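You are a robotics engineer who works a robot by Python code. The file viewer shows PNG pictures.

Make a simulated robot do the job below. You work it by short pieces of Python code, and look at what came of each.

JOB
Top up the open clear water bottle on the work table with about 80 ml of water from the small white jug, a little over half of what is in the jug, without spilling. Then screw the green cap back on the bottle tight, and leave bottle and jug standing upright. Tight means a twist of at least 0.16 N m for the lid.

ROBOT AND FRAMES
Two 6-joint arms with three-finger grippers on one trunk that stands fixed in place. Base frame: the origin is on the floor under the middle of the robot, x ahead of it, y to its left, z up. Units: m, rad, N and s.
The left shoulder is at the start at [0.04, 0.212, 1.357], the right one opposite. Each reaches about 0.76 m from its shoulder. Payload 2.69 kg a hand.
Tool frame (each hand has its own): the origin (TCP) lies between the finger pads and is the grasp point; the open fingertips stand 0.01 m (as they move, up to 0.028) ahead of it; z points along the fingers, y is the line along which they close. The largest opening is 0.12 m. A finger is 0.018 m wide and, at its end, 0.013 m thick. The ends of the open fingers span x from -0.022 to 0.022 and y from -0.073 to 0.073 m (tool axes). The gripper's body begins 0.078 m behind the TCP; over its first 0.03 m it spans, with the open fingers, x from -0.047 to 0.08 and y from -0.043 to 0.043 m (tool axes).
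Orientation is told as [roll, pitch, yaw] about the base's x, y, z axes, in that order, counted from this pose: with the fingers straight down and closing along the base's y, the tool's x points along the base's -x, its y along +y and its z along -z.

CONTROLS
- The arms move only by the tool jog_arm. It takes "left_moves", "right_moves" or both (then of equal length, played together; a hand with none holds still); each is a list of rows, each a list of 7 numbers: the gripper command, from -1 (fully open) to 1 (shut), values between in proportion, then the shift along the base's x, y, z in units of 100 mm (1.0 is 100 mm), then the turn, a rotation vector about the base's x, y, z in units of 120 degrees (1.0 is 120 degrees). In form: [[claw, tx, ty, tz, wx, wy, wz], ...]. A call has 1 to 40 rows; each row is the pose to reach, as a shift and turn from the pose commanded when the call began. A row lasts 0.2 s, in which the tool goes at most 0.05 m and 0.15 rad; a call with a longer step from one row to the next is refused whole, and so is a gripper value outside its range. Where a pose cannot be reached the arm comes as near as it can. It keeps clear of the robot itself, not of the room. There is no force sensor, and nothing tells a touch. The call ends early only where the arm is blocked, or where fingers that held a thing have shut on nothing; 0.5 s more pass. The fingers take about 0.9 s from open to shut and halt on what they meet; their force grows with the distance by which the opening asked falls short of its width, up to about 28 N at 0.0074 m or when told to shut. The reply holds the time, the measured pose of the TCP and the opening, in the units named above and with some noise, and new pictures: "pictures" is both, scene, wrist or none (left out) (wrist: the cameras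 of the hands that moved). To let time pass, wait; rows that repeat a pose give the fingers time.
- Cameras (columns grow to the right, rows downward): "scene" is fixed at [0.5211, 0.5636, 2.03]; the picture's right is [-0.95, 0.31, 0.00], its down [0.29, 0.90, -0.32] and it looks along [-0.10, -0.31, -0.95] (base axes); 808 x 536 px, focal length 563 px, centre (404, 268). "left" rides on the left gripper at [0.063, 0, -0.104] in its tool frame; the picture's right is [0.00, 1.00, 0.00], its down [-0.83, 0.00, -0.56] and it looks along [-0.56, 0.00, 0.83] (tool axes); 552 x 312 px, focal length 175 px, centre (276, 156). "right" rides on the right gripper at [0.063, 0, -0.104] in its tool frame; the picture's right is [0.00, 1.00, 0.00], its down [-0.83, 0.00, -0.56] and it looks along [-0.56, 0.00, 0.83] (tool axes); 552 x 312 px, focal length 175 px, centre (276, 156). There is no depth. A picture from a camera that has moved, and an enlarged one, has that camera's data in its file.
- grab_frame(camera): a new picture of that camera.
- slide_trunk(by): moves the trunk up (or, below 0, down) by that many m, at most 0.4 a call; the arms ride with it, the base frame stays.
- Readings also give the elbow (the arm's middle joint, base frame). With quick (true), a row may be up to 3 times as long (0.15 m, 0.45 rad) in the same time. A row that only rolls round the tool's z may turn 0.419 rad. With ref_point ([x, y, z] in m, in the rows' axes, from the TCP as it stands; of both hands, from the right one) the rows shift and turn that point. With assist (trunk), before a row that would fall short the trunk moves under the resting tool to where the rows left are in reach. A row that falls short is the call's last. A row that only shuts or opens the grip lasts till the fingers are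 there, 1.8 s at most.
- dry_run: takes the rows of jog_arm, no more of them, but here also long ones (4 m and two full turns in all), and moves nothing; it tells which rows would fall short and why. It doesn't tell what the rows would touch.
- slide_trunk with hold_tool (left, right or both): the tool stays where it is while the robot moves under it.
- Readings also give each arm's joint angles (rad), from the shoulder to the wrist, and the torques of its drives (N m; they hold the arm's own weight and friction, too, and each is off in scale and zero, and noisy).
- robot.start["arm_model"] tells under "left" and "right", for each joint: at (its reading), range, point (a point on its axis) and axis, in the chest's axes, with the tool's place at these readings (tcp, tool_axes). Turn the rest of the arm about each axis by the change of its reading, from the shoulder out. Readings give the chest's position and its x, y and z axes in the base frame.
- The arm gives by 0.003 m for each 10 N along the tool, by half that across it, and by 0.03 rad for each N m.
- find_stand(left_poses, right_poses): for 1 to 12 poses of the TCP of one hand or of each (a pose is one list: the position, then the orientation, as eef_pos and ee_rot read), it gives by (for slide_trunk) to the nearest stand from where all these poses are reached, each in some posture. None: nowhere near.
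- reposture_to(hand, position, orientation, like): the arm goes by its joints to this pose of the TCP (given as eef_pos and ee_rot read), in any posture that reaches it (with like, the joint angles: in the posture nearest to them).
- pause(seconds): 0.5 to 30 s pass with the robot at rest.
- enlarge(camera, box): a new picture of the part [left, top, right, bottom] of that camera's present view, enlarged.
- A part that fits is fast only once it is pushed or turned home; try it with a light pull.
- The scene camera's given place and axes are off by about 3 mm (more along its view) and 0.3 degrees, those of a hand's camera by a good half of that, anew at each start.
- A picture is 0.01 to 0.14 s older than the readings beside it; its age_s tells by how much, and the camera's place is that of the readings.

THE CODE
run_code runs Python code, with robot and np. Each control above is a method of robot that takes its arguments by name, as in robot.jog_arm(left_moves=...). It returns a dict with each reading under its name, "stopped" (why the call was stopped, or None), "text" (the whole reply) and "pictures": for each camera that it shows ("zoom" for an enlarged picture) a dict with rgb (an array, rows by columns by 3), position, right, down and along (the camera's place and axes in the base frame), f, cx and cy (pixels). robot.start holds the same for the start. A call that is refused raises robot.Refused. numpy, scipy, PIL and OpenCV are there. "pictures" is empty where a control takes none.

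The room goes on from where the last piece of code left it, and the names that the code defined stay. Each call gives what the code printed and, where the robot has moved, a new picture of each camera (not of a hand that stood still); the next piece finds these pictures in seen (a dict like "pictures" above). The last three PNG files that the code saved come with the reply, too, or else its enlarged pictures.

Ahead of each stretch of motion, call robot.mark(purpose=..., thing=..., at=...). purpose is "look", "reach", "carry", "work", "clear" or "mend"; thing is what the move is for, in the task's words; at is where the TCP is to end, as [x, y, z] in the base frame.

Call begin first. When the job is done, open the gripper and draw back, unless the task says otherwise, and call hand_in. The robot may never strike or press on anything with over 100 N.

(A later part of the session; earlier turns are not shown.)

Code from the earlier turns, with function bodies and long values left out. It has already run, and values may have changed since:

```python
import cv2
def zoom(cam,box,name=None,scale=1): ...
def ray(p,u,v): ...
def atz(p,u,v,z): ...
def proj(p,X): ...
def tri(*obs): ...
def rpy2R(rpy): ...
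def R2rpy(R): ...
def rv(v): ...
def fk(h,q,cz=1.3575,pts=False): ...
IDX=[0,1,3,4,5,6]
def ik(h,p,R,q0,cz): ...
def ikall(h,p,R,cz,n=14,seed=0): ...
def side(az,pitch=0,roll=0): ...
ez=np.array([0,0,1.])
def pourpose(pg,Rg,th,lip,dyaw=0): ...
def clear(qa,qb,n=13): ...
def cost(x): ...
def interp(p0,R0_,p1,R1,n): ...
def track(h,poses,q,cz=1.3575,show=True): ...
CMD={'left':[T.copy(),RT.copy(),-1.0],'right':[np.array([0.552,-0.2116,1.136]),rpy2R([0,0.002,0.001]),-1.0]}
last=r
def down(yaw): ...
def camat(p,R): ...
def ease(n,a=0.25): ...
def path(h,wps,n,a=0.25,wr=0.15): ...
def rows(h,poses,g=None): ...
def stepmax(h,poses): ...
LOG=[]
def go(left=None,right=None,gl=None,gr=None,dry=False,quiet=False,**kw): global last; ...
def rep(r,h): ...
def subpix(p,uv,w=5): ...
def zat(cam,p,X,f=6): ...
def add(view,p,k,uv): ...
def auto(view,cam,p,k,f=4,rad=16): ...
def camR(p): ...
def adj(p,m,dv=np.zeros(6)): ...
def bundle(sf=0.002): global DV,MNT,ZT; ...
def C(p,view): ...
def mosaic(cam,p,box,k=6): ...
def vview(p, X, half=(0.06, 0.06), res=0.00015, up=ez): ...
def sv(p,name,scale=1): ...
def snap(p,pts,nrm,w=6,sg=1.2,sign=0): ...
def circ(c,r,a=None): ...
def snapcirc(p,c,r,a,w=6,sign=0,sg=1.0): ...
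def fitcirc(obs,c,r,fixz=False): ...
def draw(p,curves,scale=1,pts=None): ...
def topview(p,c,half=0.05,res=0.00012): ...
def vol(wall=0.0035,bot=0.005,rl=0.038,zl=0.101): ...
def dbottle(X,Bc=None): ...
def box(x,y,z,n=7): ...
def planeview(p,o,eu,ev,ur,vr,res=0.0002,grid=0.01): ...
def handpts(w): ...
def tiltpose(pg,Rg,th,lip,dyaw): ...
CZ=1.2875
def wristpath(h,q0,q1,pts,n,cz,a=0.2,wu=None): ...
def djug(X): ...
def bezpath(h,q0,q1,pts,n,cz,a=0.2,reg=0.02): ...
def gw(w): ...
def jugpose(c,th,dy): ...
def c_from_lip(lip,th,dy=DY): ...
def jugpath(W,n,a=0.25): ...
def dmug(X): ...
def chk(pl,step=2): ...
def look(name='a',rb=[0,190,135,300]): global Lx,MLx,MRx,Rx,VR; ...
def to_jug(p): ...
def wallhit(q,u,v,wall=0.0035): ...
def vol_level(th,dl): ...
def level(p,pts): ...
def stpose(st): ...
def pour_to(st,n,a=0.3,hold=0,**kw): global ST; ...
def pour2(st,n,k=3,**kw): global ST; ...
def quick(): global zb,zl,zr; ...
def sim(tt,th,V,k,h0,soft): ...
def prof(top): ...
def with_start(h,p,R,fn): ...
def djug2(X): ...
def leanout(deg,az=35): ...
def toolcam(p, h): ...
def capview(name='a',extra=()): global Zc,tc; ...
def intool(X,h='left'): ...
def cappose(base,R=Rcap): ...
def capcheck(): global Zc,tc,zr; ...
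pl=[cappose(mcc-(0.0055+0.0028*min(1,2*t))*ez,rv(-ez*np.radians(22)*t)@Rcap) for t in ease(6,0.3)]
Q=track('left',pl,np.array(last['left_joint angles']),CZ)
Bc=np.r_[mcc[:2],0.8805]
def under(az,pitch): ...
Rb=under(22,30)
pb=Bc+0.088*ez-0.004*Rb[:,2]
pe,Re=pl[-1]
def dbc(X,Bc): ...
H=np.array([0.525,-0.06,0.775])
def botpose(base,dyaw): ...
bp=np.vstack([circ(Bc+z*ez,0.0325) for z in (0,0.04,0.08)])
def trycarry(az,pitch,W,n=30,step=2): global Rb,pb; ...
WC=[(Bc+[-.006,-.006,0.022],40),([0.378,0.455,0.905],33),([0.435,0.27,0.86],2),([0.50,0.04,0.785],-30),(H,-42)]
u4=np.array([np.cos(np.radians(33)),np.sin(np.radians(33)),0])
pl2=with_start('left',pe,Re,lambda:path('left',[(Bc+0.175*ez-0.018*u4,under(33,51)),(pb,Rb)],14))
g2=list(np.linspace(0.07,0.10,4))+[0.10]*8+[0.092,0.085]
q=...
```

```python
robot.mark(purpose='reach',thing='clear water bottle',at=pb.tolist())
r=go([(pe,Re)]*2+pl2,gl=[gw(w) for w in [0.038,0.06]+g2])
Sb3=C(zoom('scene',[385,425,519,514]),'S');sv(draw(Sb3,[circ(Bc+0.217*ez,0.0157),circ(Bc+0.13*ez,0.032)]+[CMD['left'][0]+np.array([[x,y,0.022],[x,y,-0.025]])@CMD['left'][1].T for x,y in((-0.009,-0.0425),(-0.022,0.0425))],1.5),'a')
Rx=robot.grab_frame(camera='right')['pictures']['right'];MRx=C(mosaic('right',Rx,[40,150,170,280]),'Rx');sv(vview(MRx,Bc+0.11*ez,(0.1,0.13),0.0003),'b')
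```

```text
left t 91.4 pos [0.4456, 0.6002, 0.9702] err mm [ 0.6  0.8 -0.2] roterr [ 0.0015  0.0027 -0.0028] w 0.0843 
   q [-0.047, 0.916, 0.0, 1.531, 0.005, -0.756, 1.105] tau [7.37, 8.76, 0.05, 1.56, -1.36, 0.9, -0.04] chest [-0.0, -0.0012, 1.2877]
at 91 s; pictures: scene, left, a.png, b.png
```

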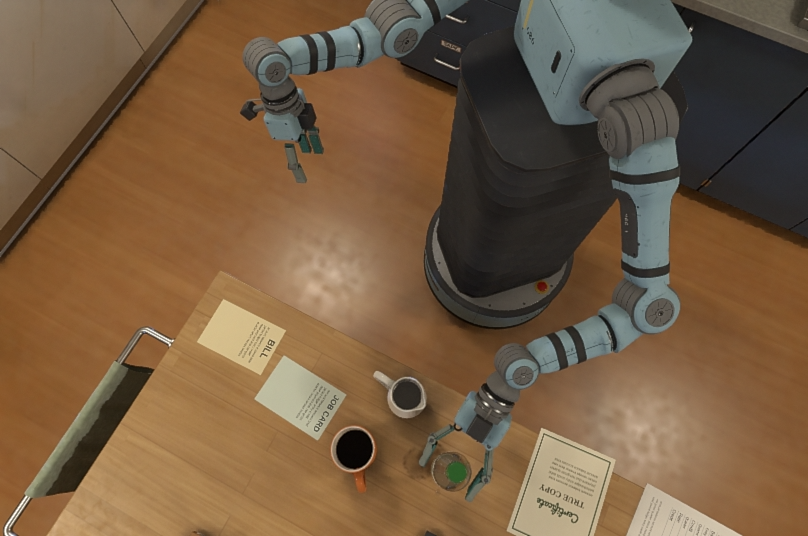

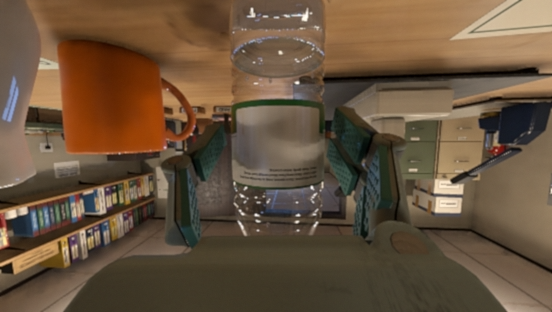

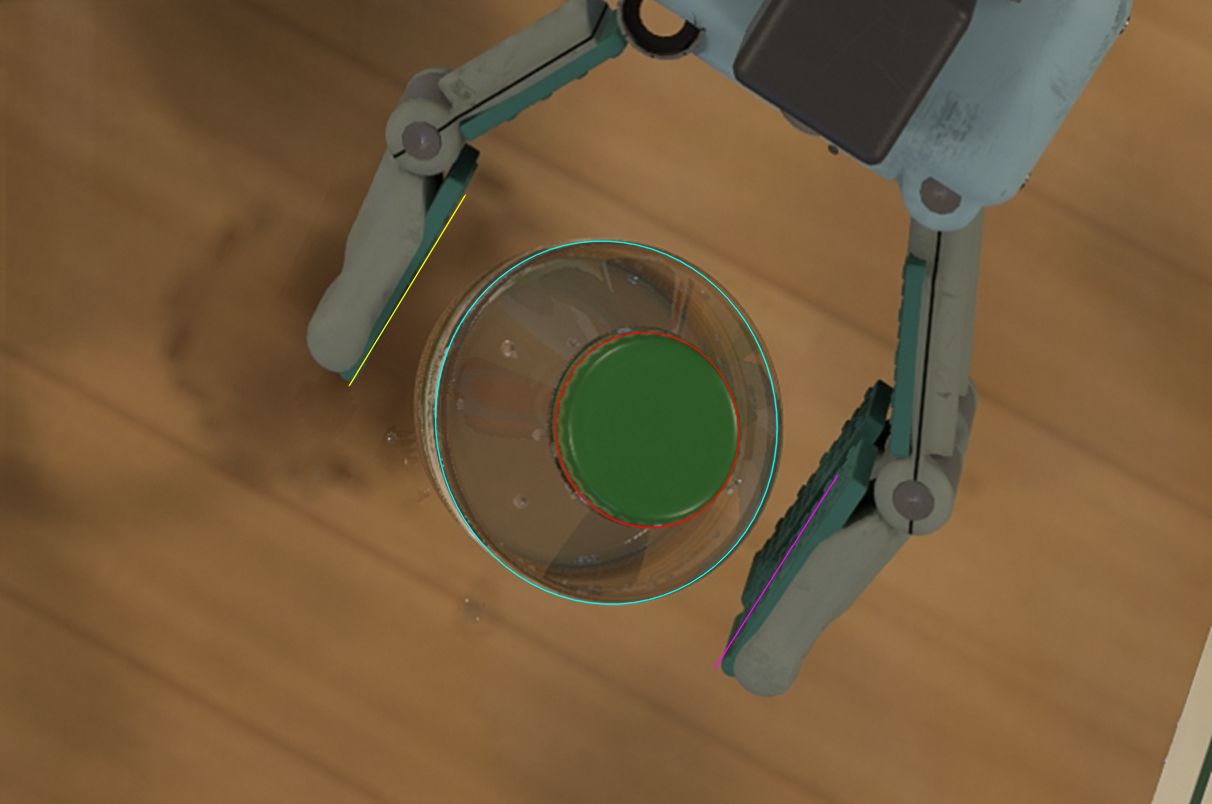

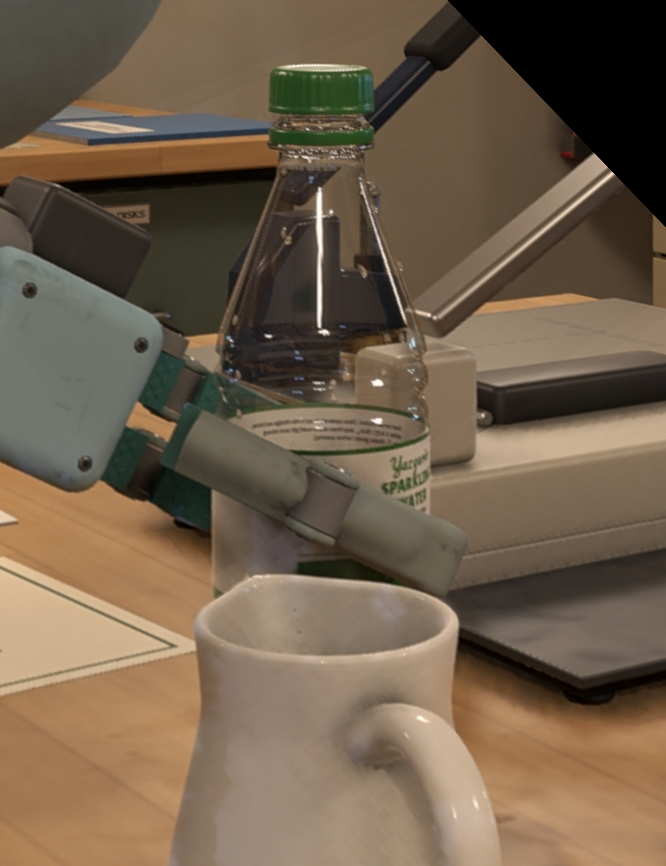

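```python
r=go([(pb,Rb)]*3,gl=[gw(w) for w in (0.073,0.066,0.058)])
Mb0=mosaic('left',robot.grab_frame(camera='left')['pictures']['left'],[190,0,370,240],4);sv(Mb0['rgb'][::-1,::-1].copy(),'a')
WC=[(Bc+[-.007,-.005,0.022],40),([0.368,0.457,0.905],35),([0.43,0.27,0.85],3),([0.495,0.06,0.778],-28),(H,-42)]
pl3=trycarry(40,28,WC,32)
pr=path('right',[([0.525,-0.06,1.04],down(178))],14);pr+=[pr[-1]]*18
track('right',pr[:14:3]+pr[-1:],np.array(last['right_joint angles']),CZ)
d=go(pl3,pr,dry=True)
```

```text
left t 92.9 pos [0.4457, 0.6001, 0.9701] err mm [ 0.7  0.7 -0.3] roterr [ 0.0015  0.0027 -0.0028] w 0.0629 
   q [-0.044, 0.915, 0.0, 1.529, 0.005, -0.757, 1.101] tau [8.01, 8.79, 0.07, 1.44, -1.13, 0.9, -0.14] chest [-0.0003, -0.0012, 1.2877]
-- 40 28 [-0.05  0.92  1.53  0.   -0.76  1.11]
[0.443 0.598 0.98 ] [-0.07  0.95  1.57  0.02 -0.78  1.14] 0.0 51 82 0.89
[0.435 0.591 0.993] [-0.13  1.02  1.66  0.03 -0.84  1.21] 0.0 50 86 0.903
[0.413 0.565 0.994] [-0.27  1.07  1.83 -0.04 -0.93  1.38] 0.0 41 97 0.904
[0.38  0.508 0.995] [-0.43  1.08  2.09 -0.16 -1.11  1.5 ] 0.0 25 129 0.905
[0.365 0.445 0.995] [-0.44  0.88  2.27 -0.24 -1.19  1.31] 0.0 36 165 0.905
[0.377 0.39  0.984] [-0.38  0.64  2.3  -0.26 -1.1   1.  ] 0.0 45 176 None
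[0.4   0.336 0.965] [-0.33  0.44  2.23 -0.18 -0.93  0.68] 0.0 50 177 None
[0.422 0.282 0.944] [-0.27  0.28  2.13 -0.02 -0.8   0.33] 0.0 87 194 None
[0.44  0.228 0.924] [-0.21  0.14  2.02  0.16 -0.72 -0.02] 0.0 139 231 None
[0.458 0.173 0.9  ] [-0.14  0.02  1.86  0.33 -0.68 -0.35] 0.0 185 277 None
[0.475 0.118 0.878] [-0.05 -0.08  1.69  0.47 -0.66 -0.63] 0.0 232 319 None
[0.492 0.062 0.868] [ 0.04 -0.18  1.52  0.54 -0.66 -0.84] 0.0 261 364 None
[0.506 0.011 0.866] [ 0.14 -0.25  1.36  0.57 -0.67 -0.98] 0.0 274 387 None
[ 0.515 -0.027  0.865] [ 0.22 -0.3   1.22  0.6  -0.66 -1.06] 0.0 286 395 None
[ 0.521 -0.05   0.865] [ 0.28 -0.32  1.13  0.62 -0.65 -1.12] 0.0 296 401 None
[ 0.522 -0.058  0.865] [ 0.3  -0.33  1.09  0.63 -0.64 -1.14] 0.0 299 403 None
    [ 0.535 -0.03   1.055] [ 1.22 -0.26  0.68  0.18 -1.89 -2.36] 0.0
    [ 0.533 -0.036  1.052] [ 1.21 -0.27  0.69  0.12 -1.9  -2.46] 0.0
    [ 0.53  -0.045  1.047] [ 1.19 -0.29  0.73  0.03 -1.93 -2.6 ] 0.0
    [ 0.527 -0.054  1.043] [ 1.15 -0.31  0.79 -0.07 -1.96 -2.75] 0.0
    [ 0.525 -0.06   1.04 ] [ 1.12 -0.33  0.84 -0.15 -1.98 -2.86] 0.0
    [ 0.525 -0.06   1.04 ] [ 1.12 -0.33  0.84 -0.15 -1.98 -2.87] 0.0
[(np.float64(0.0363), np.float64(0.0935)), (np.float64(0.0033), np.float64(0.0498))]
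left hand would fall short: row 25, 26, 27, 28, 29, 30, 31, 32 (row 25: the arm would meet the robot's body; short by 0.02 m and 0.035 rad; no clear posture reaches the last pose from here; with assist the robot looks for a place from which the rows are in reach)
at 93 s; pictures: scene, left, a.png
```

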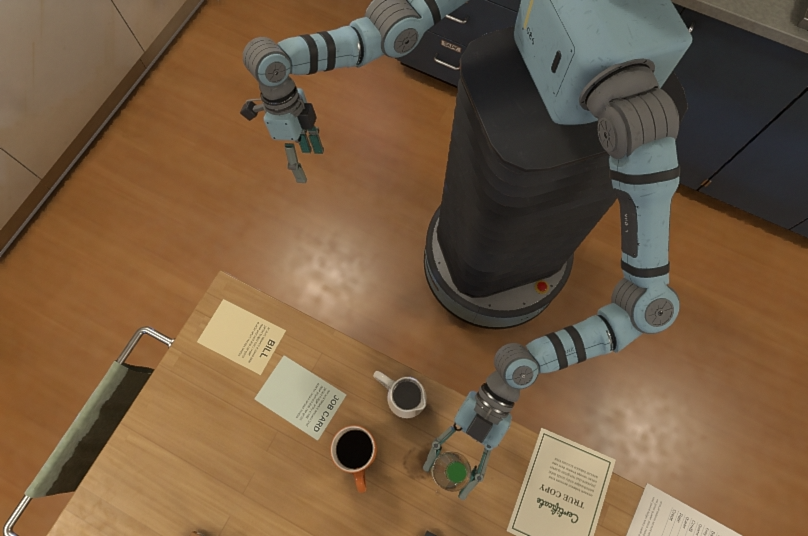

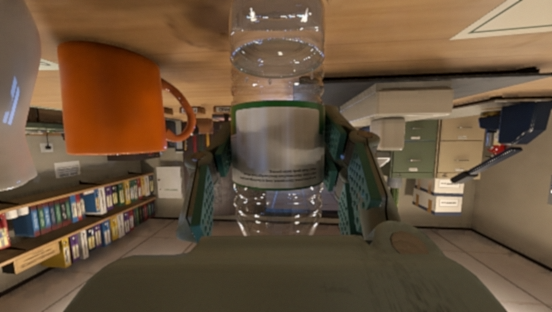

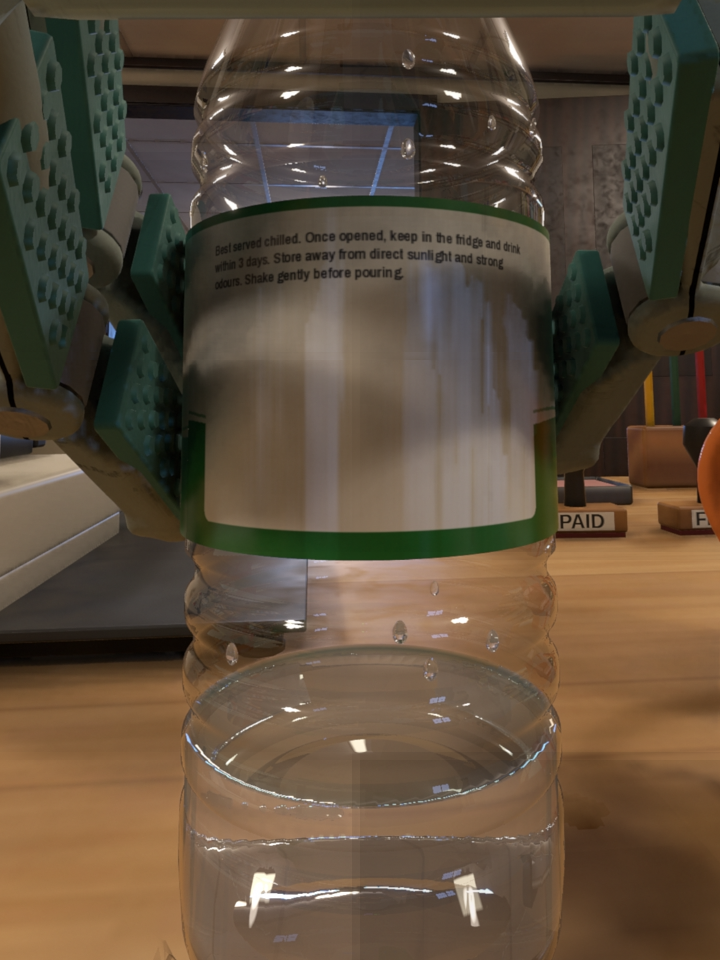

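```python
H=np.array([0.517,-0.042,0.775])
WC=[(Bc+[-.007,-.005,0.022],40),([0.368,0.457,0.905],35),([0.425,0.27,0.85],-2),([0.487,0.07,0.778],-42),(H,-64)]
pl3=trycarry(40,28,WC,32)
pr=path('right',[([0.517,-0.042,1.04],down(178))],14);pr+=[pr[-1]]*18
track('right',pr[-1:],np.array(last['right_joint angles']),CZ)
d=go(pl3,pr,dry=True)
if 'short' not in d['text']:
    robot.mark(purpose='carry',thing='clear water bottle, to hold it under the right hand',at=pl3[-1][0].tolist())
    r=go(pl3,pr)
```

```text
-- 40 28 [-0.05  0.92  1.53  0.   -0.76  1.11]
[0.443 0.598 0.98 ] [-0.07  0.95  1.57  0.02 -0.78  1.14] 0.0 51 82 0.89
[0.435 0.591 0.993] [-0.13  1.02  1.66  0.03 -0.84  1.22] 0.0 50 86 0.903
[0.413 0.564 0.994] [-0.27  1.07  1.83 -0.04 -0.93  1.38] 0.0 40 97 0.904
[0.38  0.507 0.995] [-0.43  1.07  2.09 -0.16 -1.11  1.49] 0.0 25 129 0.905
[0.365 0.444 0.995] [-0.44  0.88  2.27 -0.25 -1.19  1.3 ] 0.0 37 165 0.905
[0.376 0.39  0.984] [-0.4   0.67  2.3  -0.25 -1.08  1.02] 0.0 47 177 None
[0.396 0.336 0.965] [-0.36  0.5   2.24 -0.15 -0.89  0.7 ] 0.0 51 179 None
[0.417 0.283 0.944] [-0.3   0.37  2.14  0.08 -0.75  0.31] 0.0 88 196 None
[0.434 0.231 0.924] [-0.23  0.26  2.02  0.36 -0.7  -0.11] 0.0 135 233 None
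[0.451 0.178 0.9  ] [-0.13  0.15  1.85  0.6  -0.71 -0.52] 0.0 177 273 None
[0.468 0.126 0.879] [-0.02  0.05  1.66  0.78 -0.76 -0.85] 0.0 204 309 None
[0.484 0.073 0.868] [ 0.11 -0.03  1.46  0.87 -0.85 -1.09] 0.0 202 323 None
[0.498 0.025 0.866] [ 0.25 -0.09  1.26  0.91 -0.93 -1.26] 0.0 199 311 None
[ 0.508 -0.01   0.865] [ 0.38 -0.13  1.06  0.94 -0.97 -1.39] 0.0 207 309 None
[ 0.514 -0.032  0.865] [ 0.47 -0.15  0.9   0.97 -0.97 -1.48] 0.0 217 311 None
[ 0.515 -0.039  0.865] [ 0.5  -0.16  0.84  0.98 -0.97 -1.51] 0.0 221 313 None
    [ 0.517 -0.042  1.04 ] [ 1.1  -0.37  0.87 -0.18 -1.99 -2.85] 0.0
[(np.float64(0.0365), np.float64(0.1081)), (np.float64(0.0025), np.float64(0.0498))]
every row is in reach
left t 99.6 pos [0.5156, -0.0383, 0.8654] err mm [0.1 0.5 0.5] roterr [-0.0016  0.0034  0.0049] w 0.0629 
   q [0.503, -0.162, 0.0, 0.841, 0.981, -0.969, -1.503] tau [14.7, -2.77, 0.33, 3.61, 1.65, 0.2, -0.05] chest [0.0002, -0.0014, 1.2877]
right t 99.6 pos [0.5162, -0.0432, 1.0405] err mm [-0.8 -1.2  0.5] roterr [ 0.0051  0.0018 -0.0017] w 0.0657 
   q [1.103, -0.368, 0.0, 0.864, -0.175, -1.99, -2.845] tau [11.66, -2.41, -0.77, 4.57, 0.03, -0.05, 0.18] chest [0.0002, -0.0014, 1.2877]
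at 100 s; pictures: scene, right, left
```

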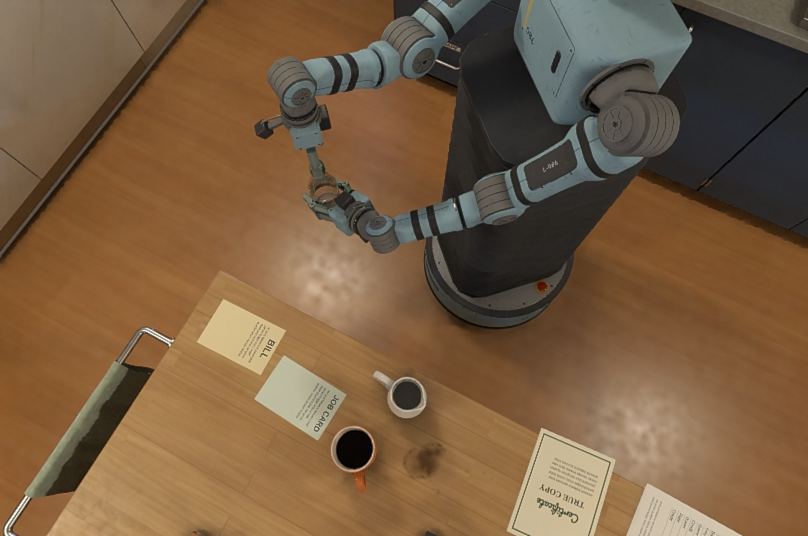

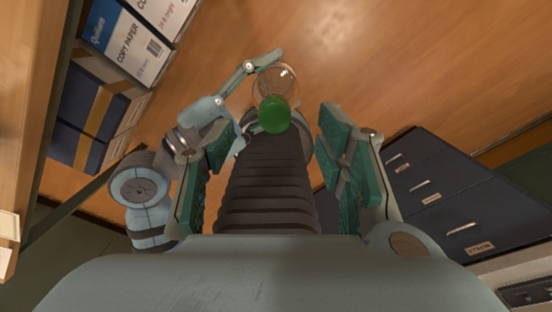

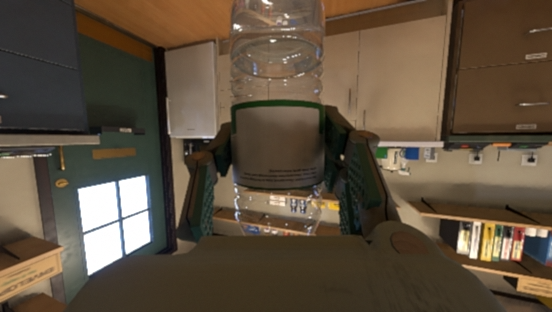

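```python
CB=H+0.2055*ez  # cap base
def rcheck(name='a'):
    global Zr,tr,Sz
    Zr=mosaic('right',robot.grab_frame(camera='right')['pictures']['right'],[205,55,345,165]);tr=toolcam(Zr,'R')
    a=draw(tr,[intool(X,'right') for X in (circ(CB+0.0105*ez,0.0157),circ(CB,0.0157),circ(np.r_[CB[:2],H[2]+0.131],0.032))],1.3)
    Sz=C(zoom('scene',[255,125,389,214]),'S');b=cv2.resize(Sz['rgb'][:,200:600],None,fx=1.6,fy=1.6,interpolation=cv2.INTER_CUBIC)
    sv(np.hstack([a,b[:a.shape[0]]]),name)
rcheck()
St=zoom('scene',[370,420,504,509]);sv(St,'b')
```

```text
at 100 s; pictures: a.png, b.png
```

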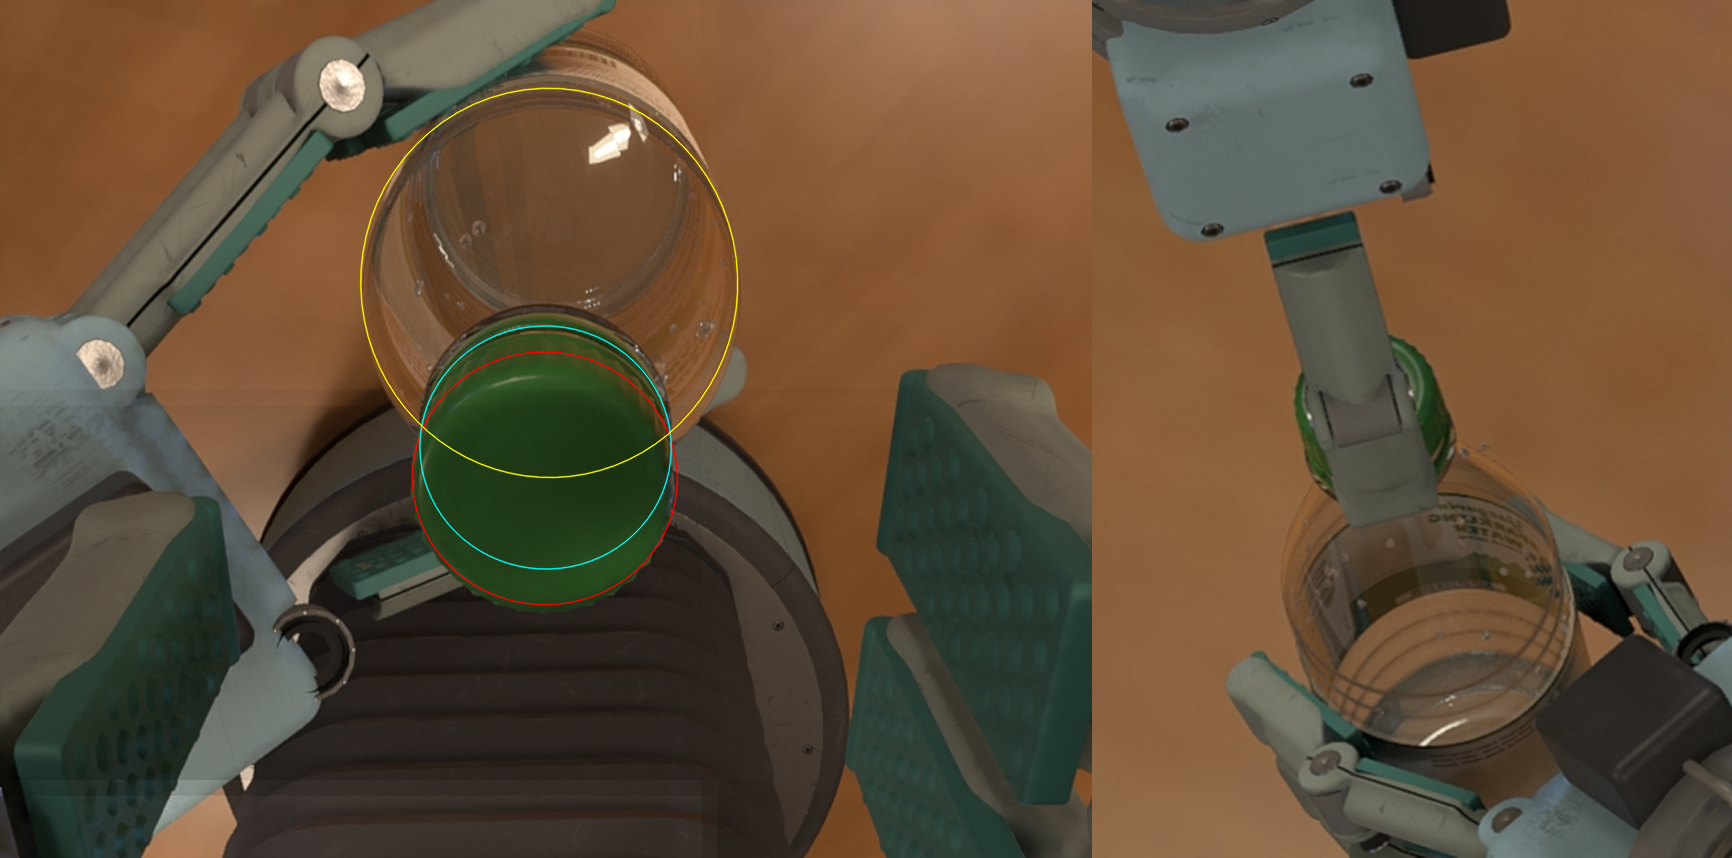

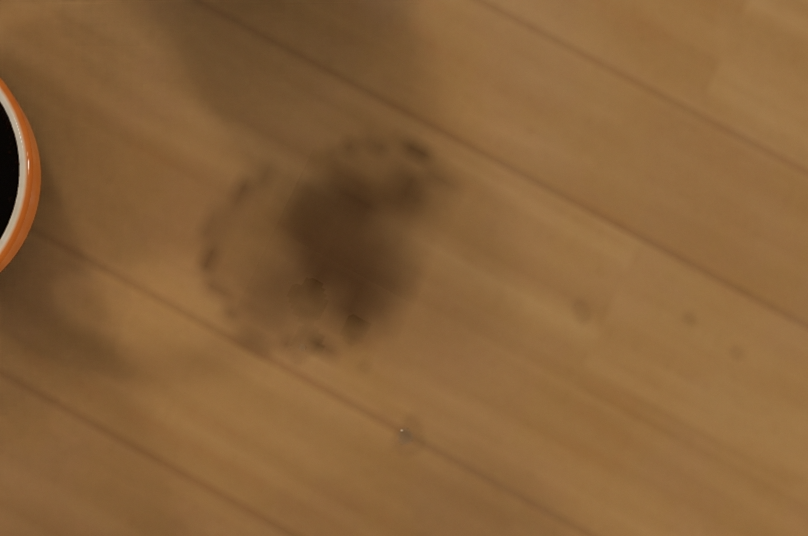

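```python
for uv,x in (((217,500),0.009),((903,373),0.022),((866,621),-0.004)):
    o,d=ray(tr,uv[0]/1.3,uv[1]/1.3);print(o+d*(0.0257-o[2])/d[2])
CB=H+0.2055*ez+[-0.0004,0,0.0005]
pt=CB+0.029*ez
robot.mark(purpose='reach',thing='green cap',at=pt.tolist())
pr=path('right',[(pt,down(178))],5)
r=go(right=pr,gr=[gw(w) for w in (.062,.056,.05,.044,.04)])
rcheck()
```

```text
[ 0.0074 -0.0331  0.0257]
[0.0207 0.0346 0.0257]
[-0.0059  0.0346  0.0257]
right t 101.0 pos [0.5166, -0.0433, 1.0098] err mm [-0.  -1.3 -0.2] roterr [ 0.0001  0.004  -0.0007] w 0.0401 
   q [1.059, -0.365, 0.0, 0.822, -0.185, -1.909, -2.845] tau [10.97, -3.22, -0.13, 4.89, 0.02, 0.02, 0.03] chest [-0.0, -0.0014, 1.2877]
at 101 s; pictures: scene, right, a.png
```

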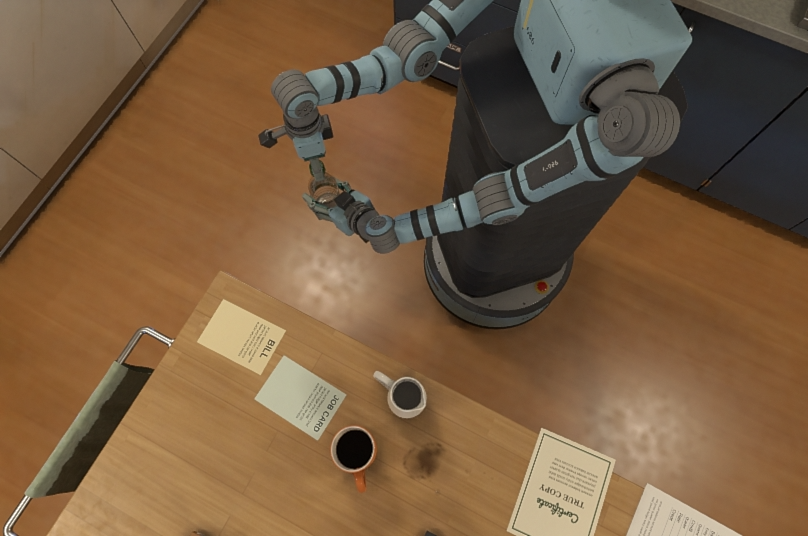

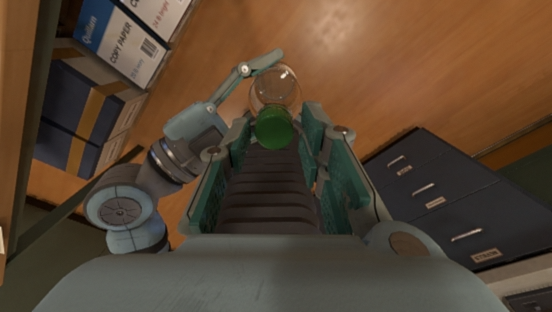

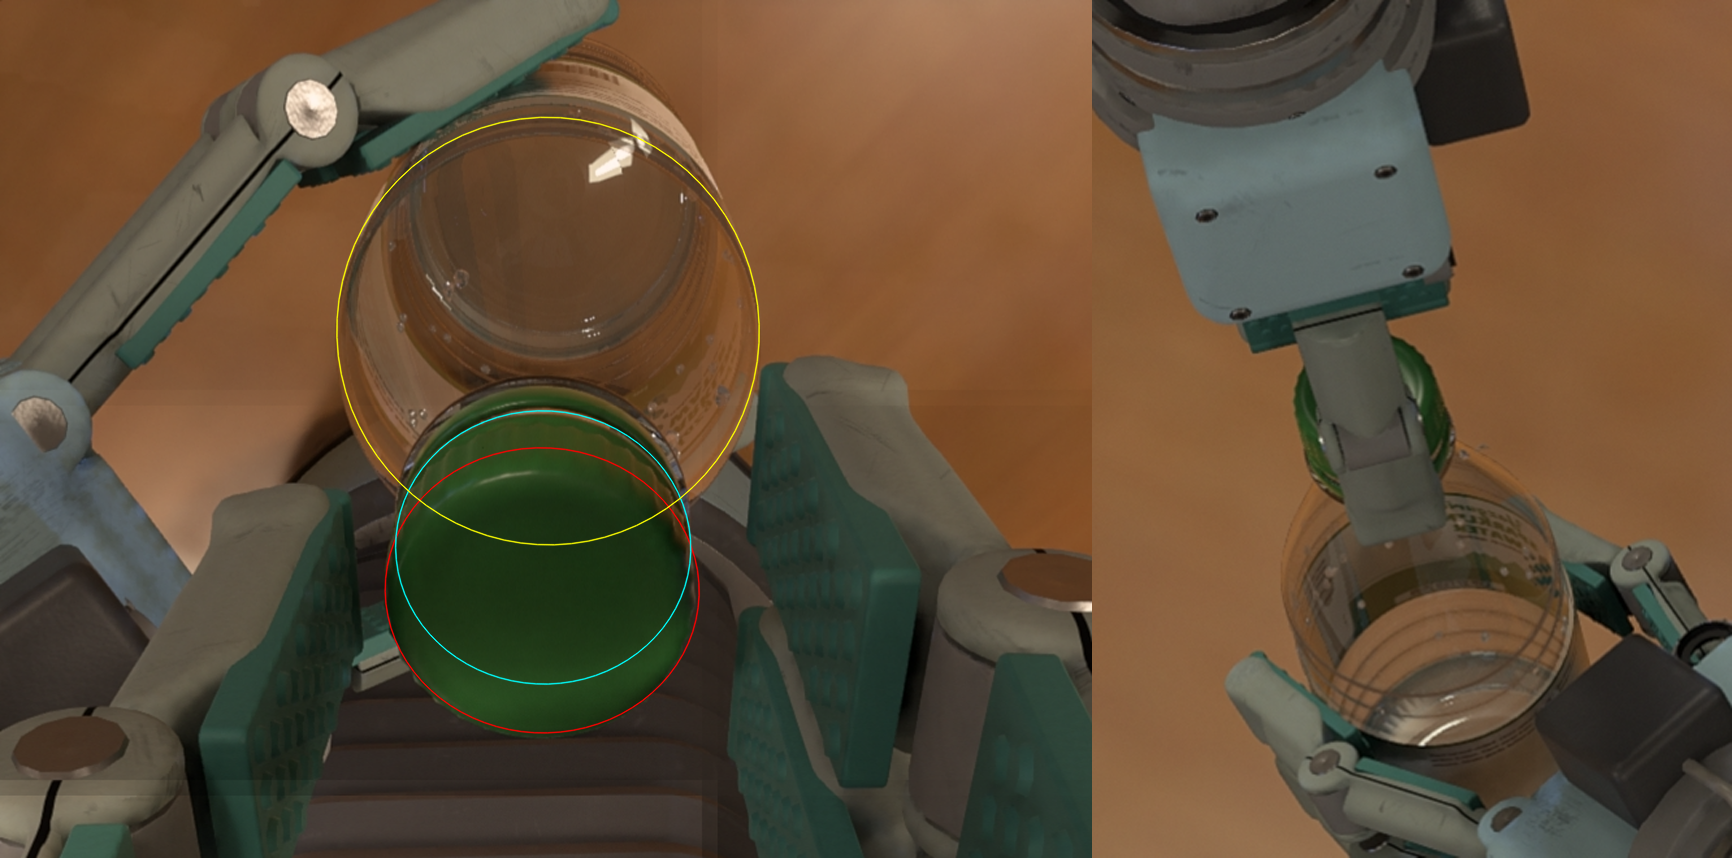

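```python
pt=pt+[0.0008,0.0011,0];CB=CB+[-0.0008,0.0004,0]
YAW=178.
def twist(deg,n,pitch=0.003,g=None,a=0.2,pre=(),dz=None):
    global YAW,last,CB
    g=CMD['right'][2] if g is None else g
    dz=-pitch*deg/360 if dz is None else dz
    e=ease(n,a);g=np.broadcast_to(g,(n,))
    rw=[[float(x),0,0,0,0,0,0] for x in pre]+[[float(gi),0,0,dz*t/0.1,0,0,-deg*t/120] for t,gi in zip(e,g)]
    r=robot.jog_arm(right_moves=rw);last=r;LOG.append({k:v for k,v in r.items() if k!='pictures'})
    YAW-=deg;CMD['right']=[CMD['right'][0]+dz*ez,down(YAW),float(g[-1])];CB=CB+dz*ez
    rep(r,'right');rep(r,'left')
    if r['stopped']: print('STOPPED',r['text'])
    return r
r=go(right=[(pt,down(178))]*3,gr=[gw(w) for w in (0.037,0.032,0.0265)]);rep(r,'left')
rcheck('b')
robot.mark(purpose='work',thing='screw the green cap tight',at=(pt-0.004*ez).tolist())
r=twist(240,18)
rcheck('a')
```

```text
right t 102.1 pos [0.518, -0.0414, 1.0102] err mm [ 0.6 -0.5  0.2] roterr [-0.0019  0.0041 -0.0007] w 0.0308 
   q [1.07, -0.365, 0.0, 0.803, -0.182, -1.901, -2.84] tau [10.91, -2.86, -0.7, 4.5, 0.04, 0.12, 0.1] chest [0.0001, -0.0014, 1.2877]
left t 102.1 pos [0.5154, -0.039, 0.8651] err mm [-0.1 -0.2  0.2] roterr [-0.0022  0.0047  0.0063] w 0.0629 
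   q [0.504, -0.161, 0.0, 0.833, 0.986, -0.967, -1.506] tau [15.74, -2.83, 0.37, 3.15, 1.86, 0.0, -0.12] chest [0.0001, -0.0014, 1.2877]
right t 106.0 pos [0.5174, -0.042, 1.0091] err mm [-0.  -1.1  1.1] roterr [-0.0001  0.0045 -0.0019] w 0.0308 
   q [1.061, -0.365, 0.0, 0.812, -0.185, -1.902, 1.346] tau [11.84, -3.65, -0.45, 5.19, 0.17, 0.32, 0.14] chest [-0.0, -0.0015, 1.2877]
left t 106.0 pos [0.5154, -0.0388, 0.8656] err mm [-0.1  0.   0.7] roterr [0.0015 0.0039 0.0027] w 0.0626 
   q [0.504, -0.161, 0.0, 0.838, 0.979, -0.972, -1.503] tau [14.16, -2.36, 0.49, 2.76, 1.46, -0.22, -0.04] chest [-0.0, -0.0015, 1.2877]
at 106 s; pictures: scene, right, b.png, a.png
```

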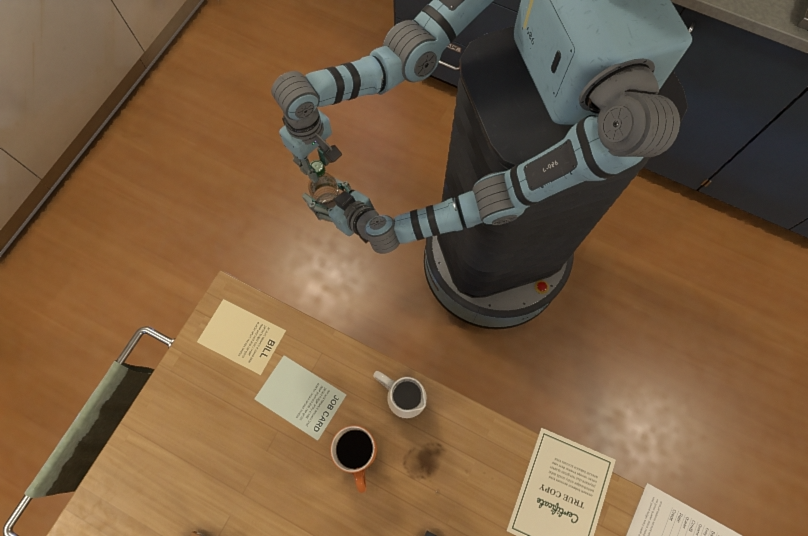

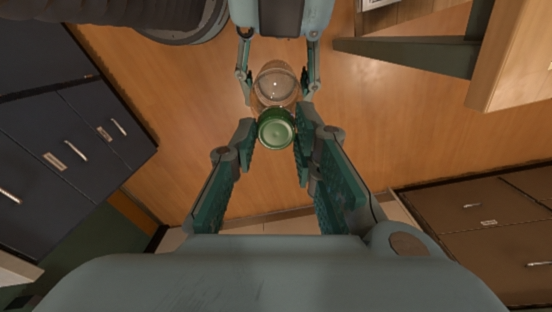

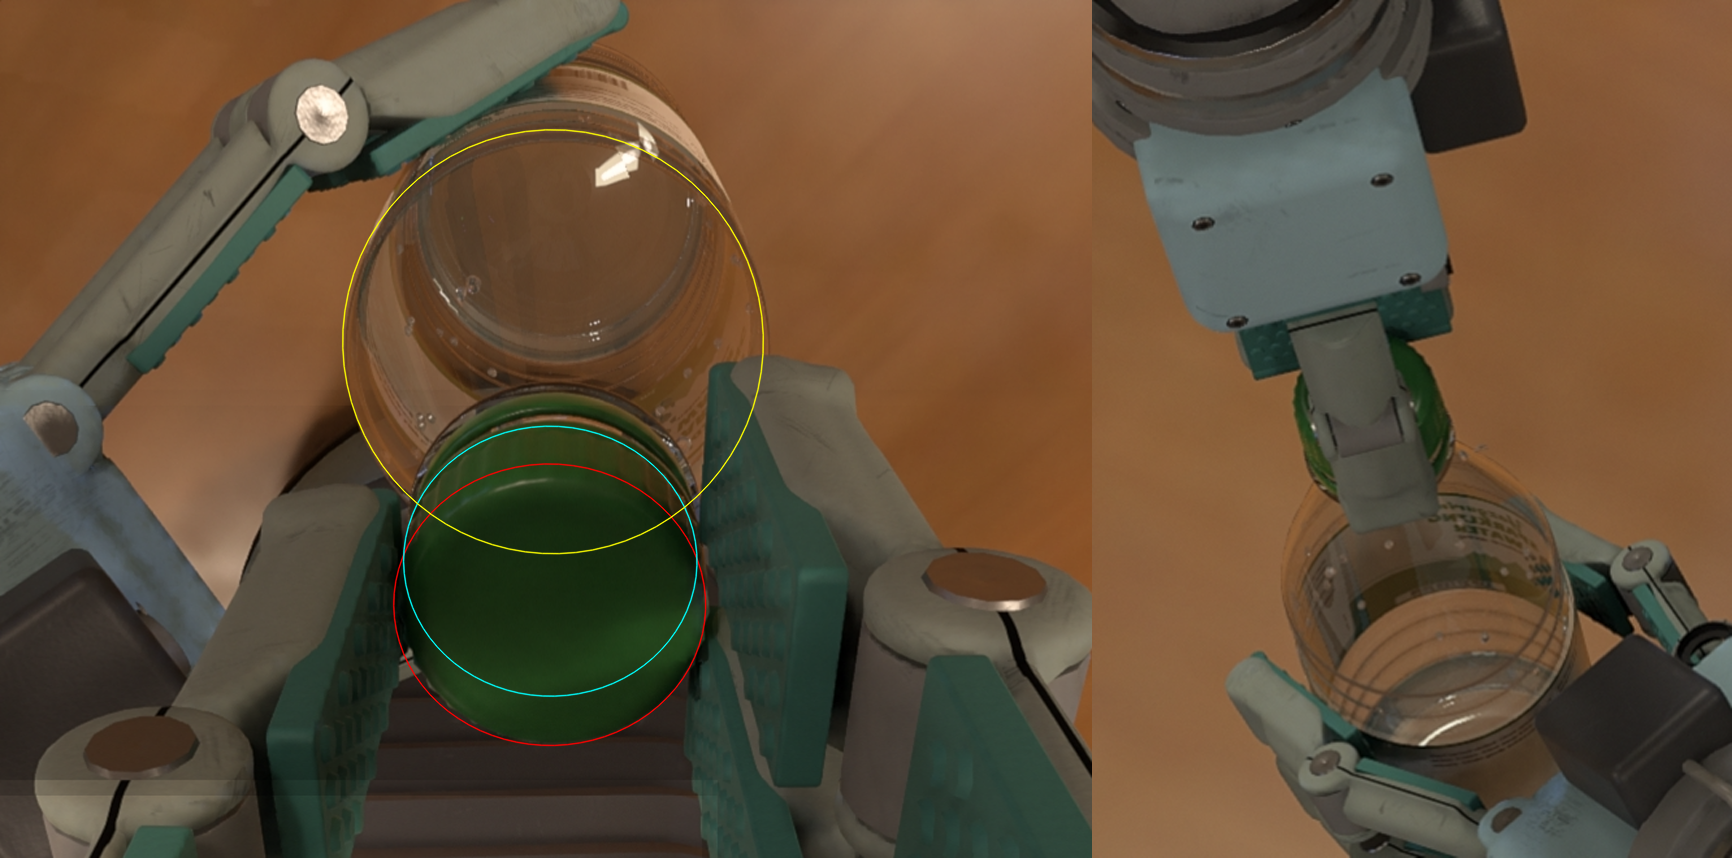

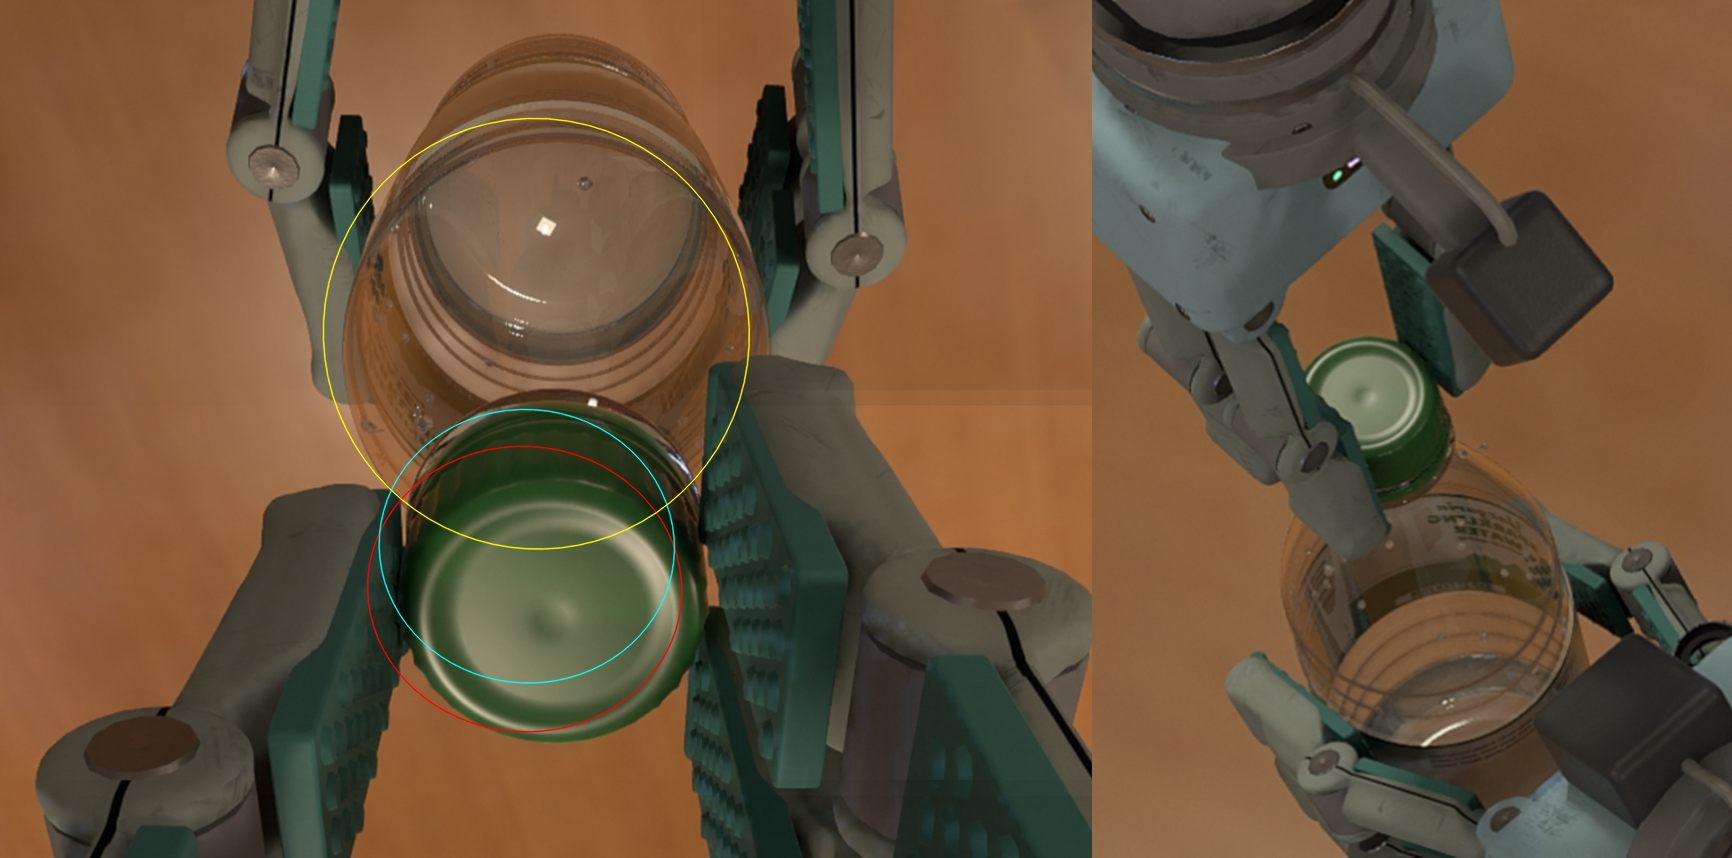

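```python
Zr1=Zr
r=twist(88,9,dz=-0.0015)
def gapview():
    global Sz,Zq
    Sz=C(zoom('scene',[255,125,389,214]),'S')
    Zq=zoom('right',[230,100,322,152])
    a=cv2.resize(Sz['rgb'][190:346,310:466],None,fx=4,fy=4,interpolation=cv2.INTER_CUBIC);b=cv2.resize(Zq['rgb'][:,110:440],None,fx=2,fy=2,interpolation=cv2.INTER_CUBIC)
    sv((255*(np.hstack([a,b])/255.)**0.65).astype(np.uint8),'a')
gapview()
```

```text
right t 108.4 pos [0.5172, -0.0407, 1.007] err mm [-0.2  0.2  0.5] roterr [0.0047 0.0039 0.007 ] w 0.0308 
   q [1.054, -0.365, 0.0, 0.822, -0.182, -1.901, 2.873] tau [10.81, -2.54, -1.06, 5.04, -0.35, 0.22, 0.43] chest [0.0001, -0.0014, 1.2877]
left t 108.4 pos [0.5153, -0.0395, 0.8656] err mm [-0.2 -0.7  0.7] roterr [ 0.0038 -0.0008 -0.0106] w 0.0609 
   q [0.513, -0.161, 0.0, 0.826, 0.983, -0.976, -1.517] tau [14.94, -2.11, 0.23, 3.18, 2.05, 0.48, 0.15] chest [0.0001, -0.0014, 1.2877]
at 108 s; pictures: scene, right, a.png
```

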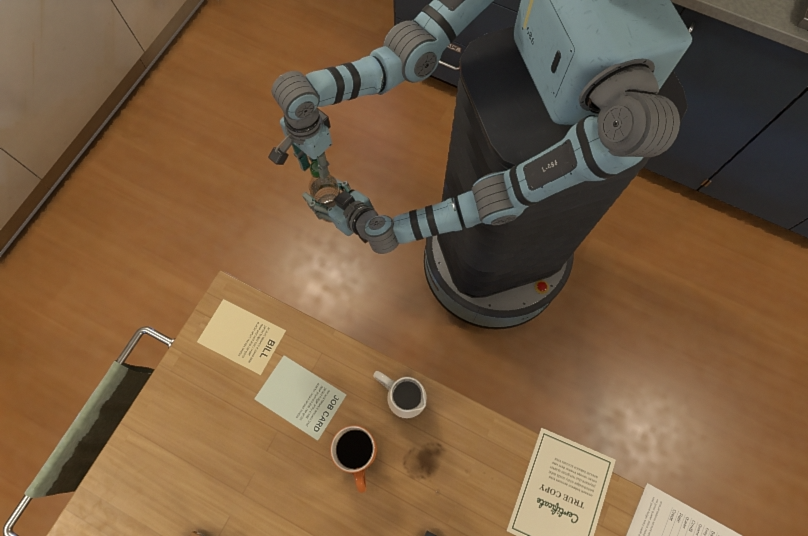

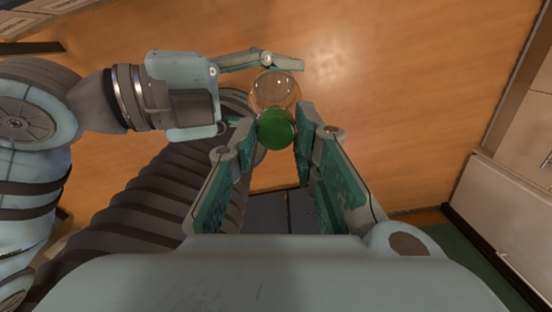

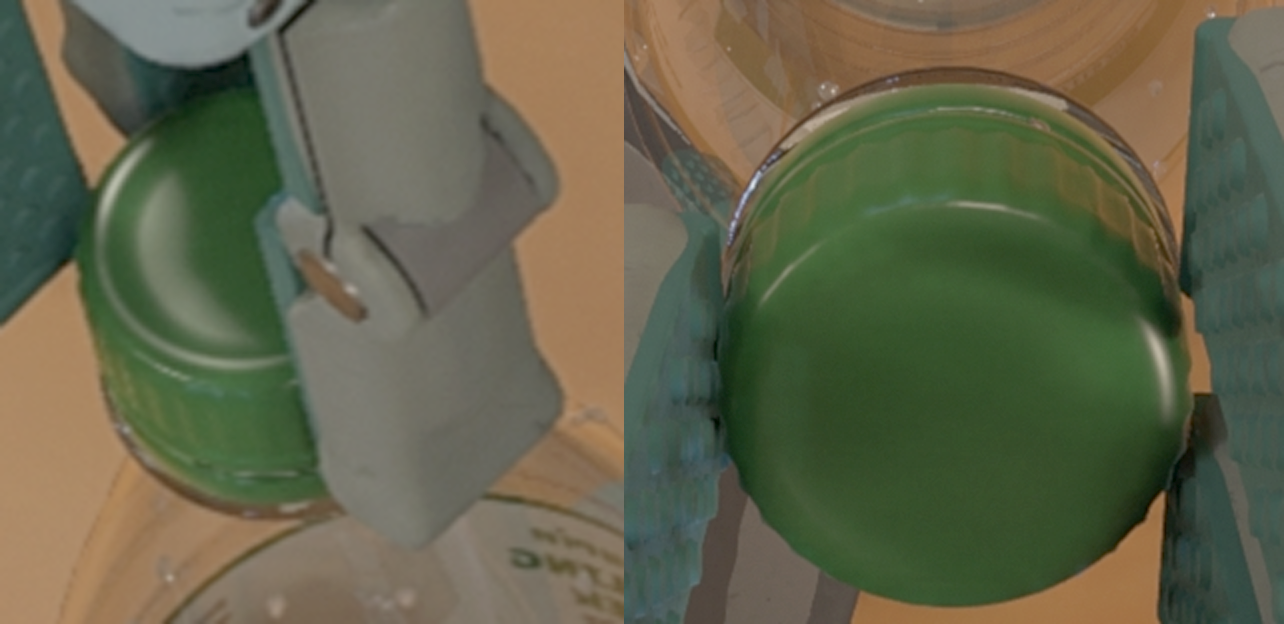

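```python
base=np.array([l['right_joint torques'][6] for l in LOG[:-2]]);print('baseline',base.mean(),base.std())
r=robot.pause(seconds=0.5);rep(r,'right');rep(r,'left')
Mb1=mosaic('left',robot.grab_frame(camera='left')['pictures']['left'],[190,0,370,240],4);sv(np.hstack([Mb0['rgb'][::-1,::-1],Mb1['rgb'][::-1,::-1]]),'a')
rcheck('b')
```

```text
baseline 0.06285714285714286 0.06157789160643516
right t 108.9 pos [0.5172, -0.0407, 1.007] err mm [-0.2  0.2  0.5] roterr [0.0047 0.0039 0.007 ] w 0.0308 
   q [1.054, -0.365, 0.0, 0.822, -0.182, -1.901, 2.871] tau [11.2, -2.57, -0.6, 5.56, -0.3, 0.28, 0.46] chest [0.0001, -0.0014, 1.2877]
left t 108.9 pos [0.5154, -0.0398, 0.8644] err mm [-0.1 -1.  -0.5] roterr [ 0.0024 -0.0025 -0.0058] w 0.0609 
   q [0.513, -0.161, 0.0, 0.826, 0.983, -0.974, -1.517] tau [15.29, -1.92, 0.34, 2.87, 1.96, 0.38, 0.11] chest [0.0001, -0.0014, 1.2877]
at 109 s; pictures: scene, a.png, b.png
```

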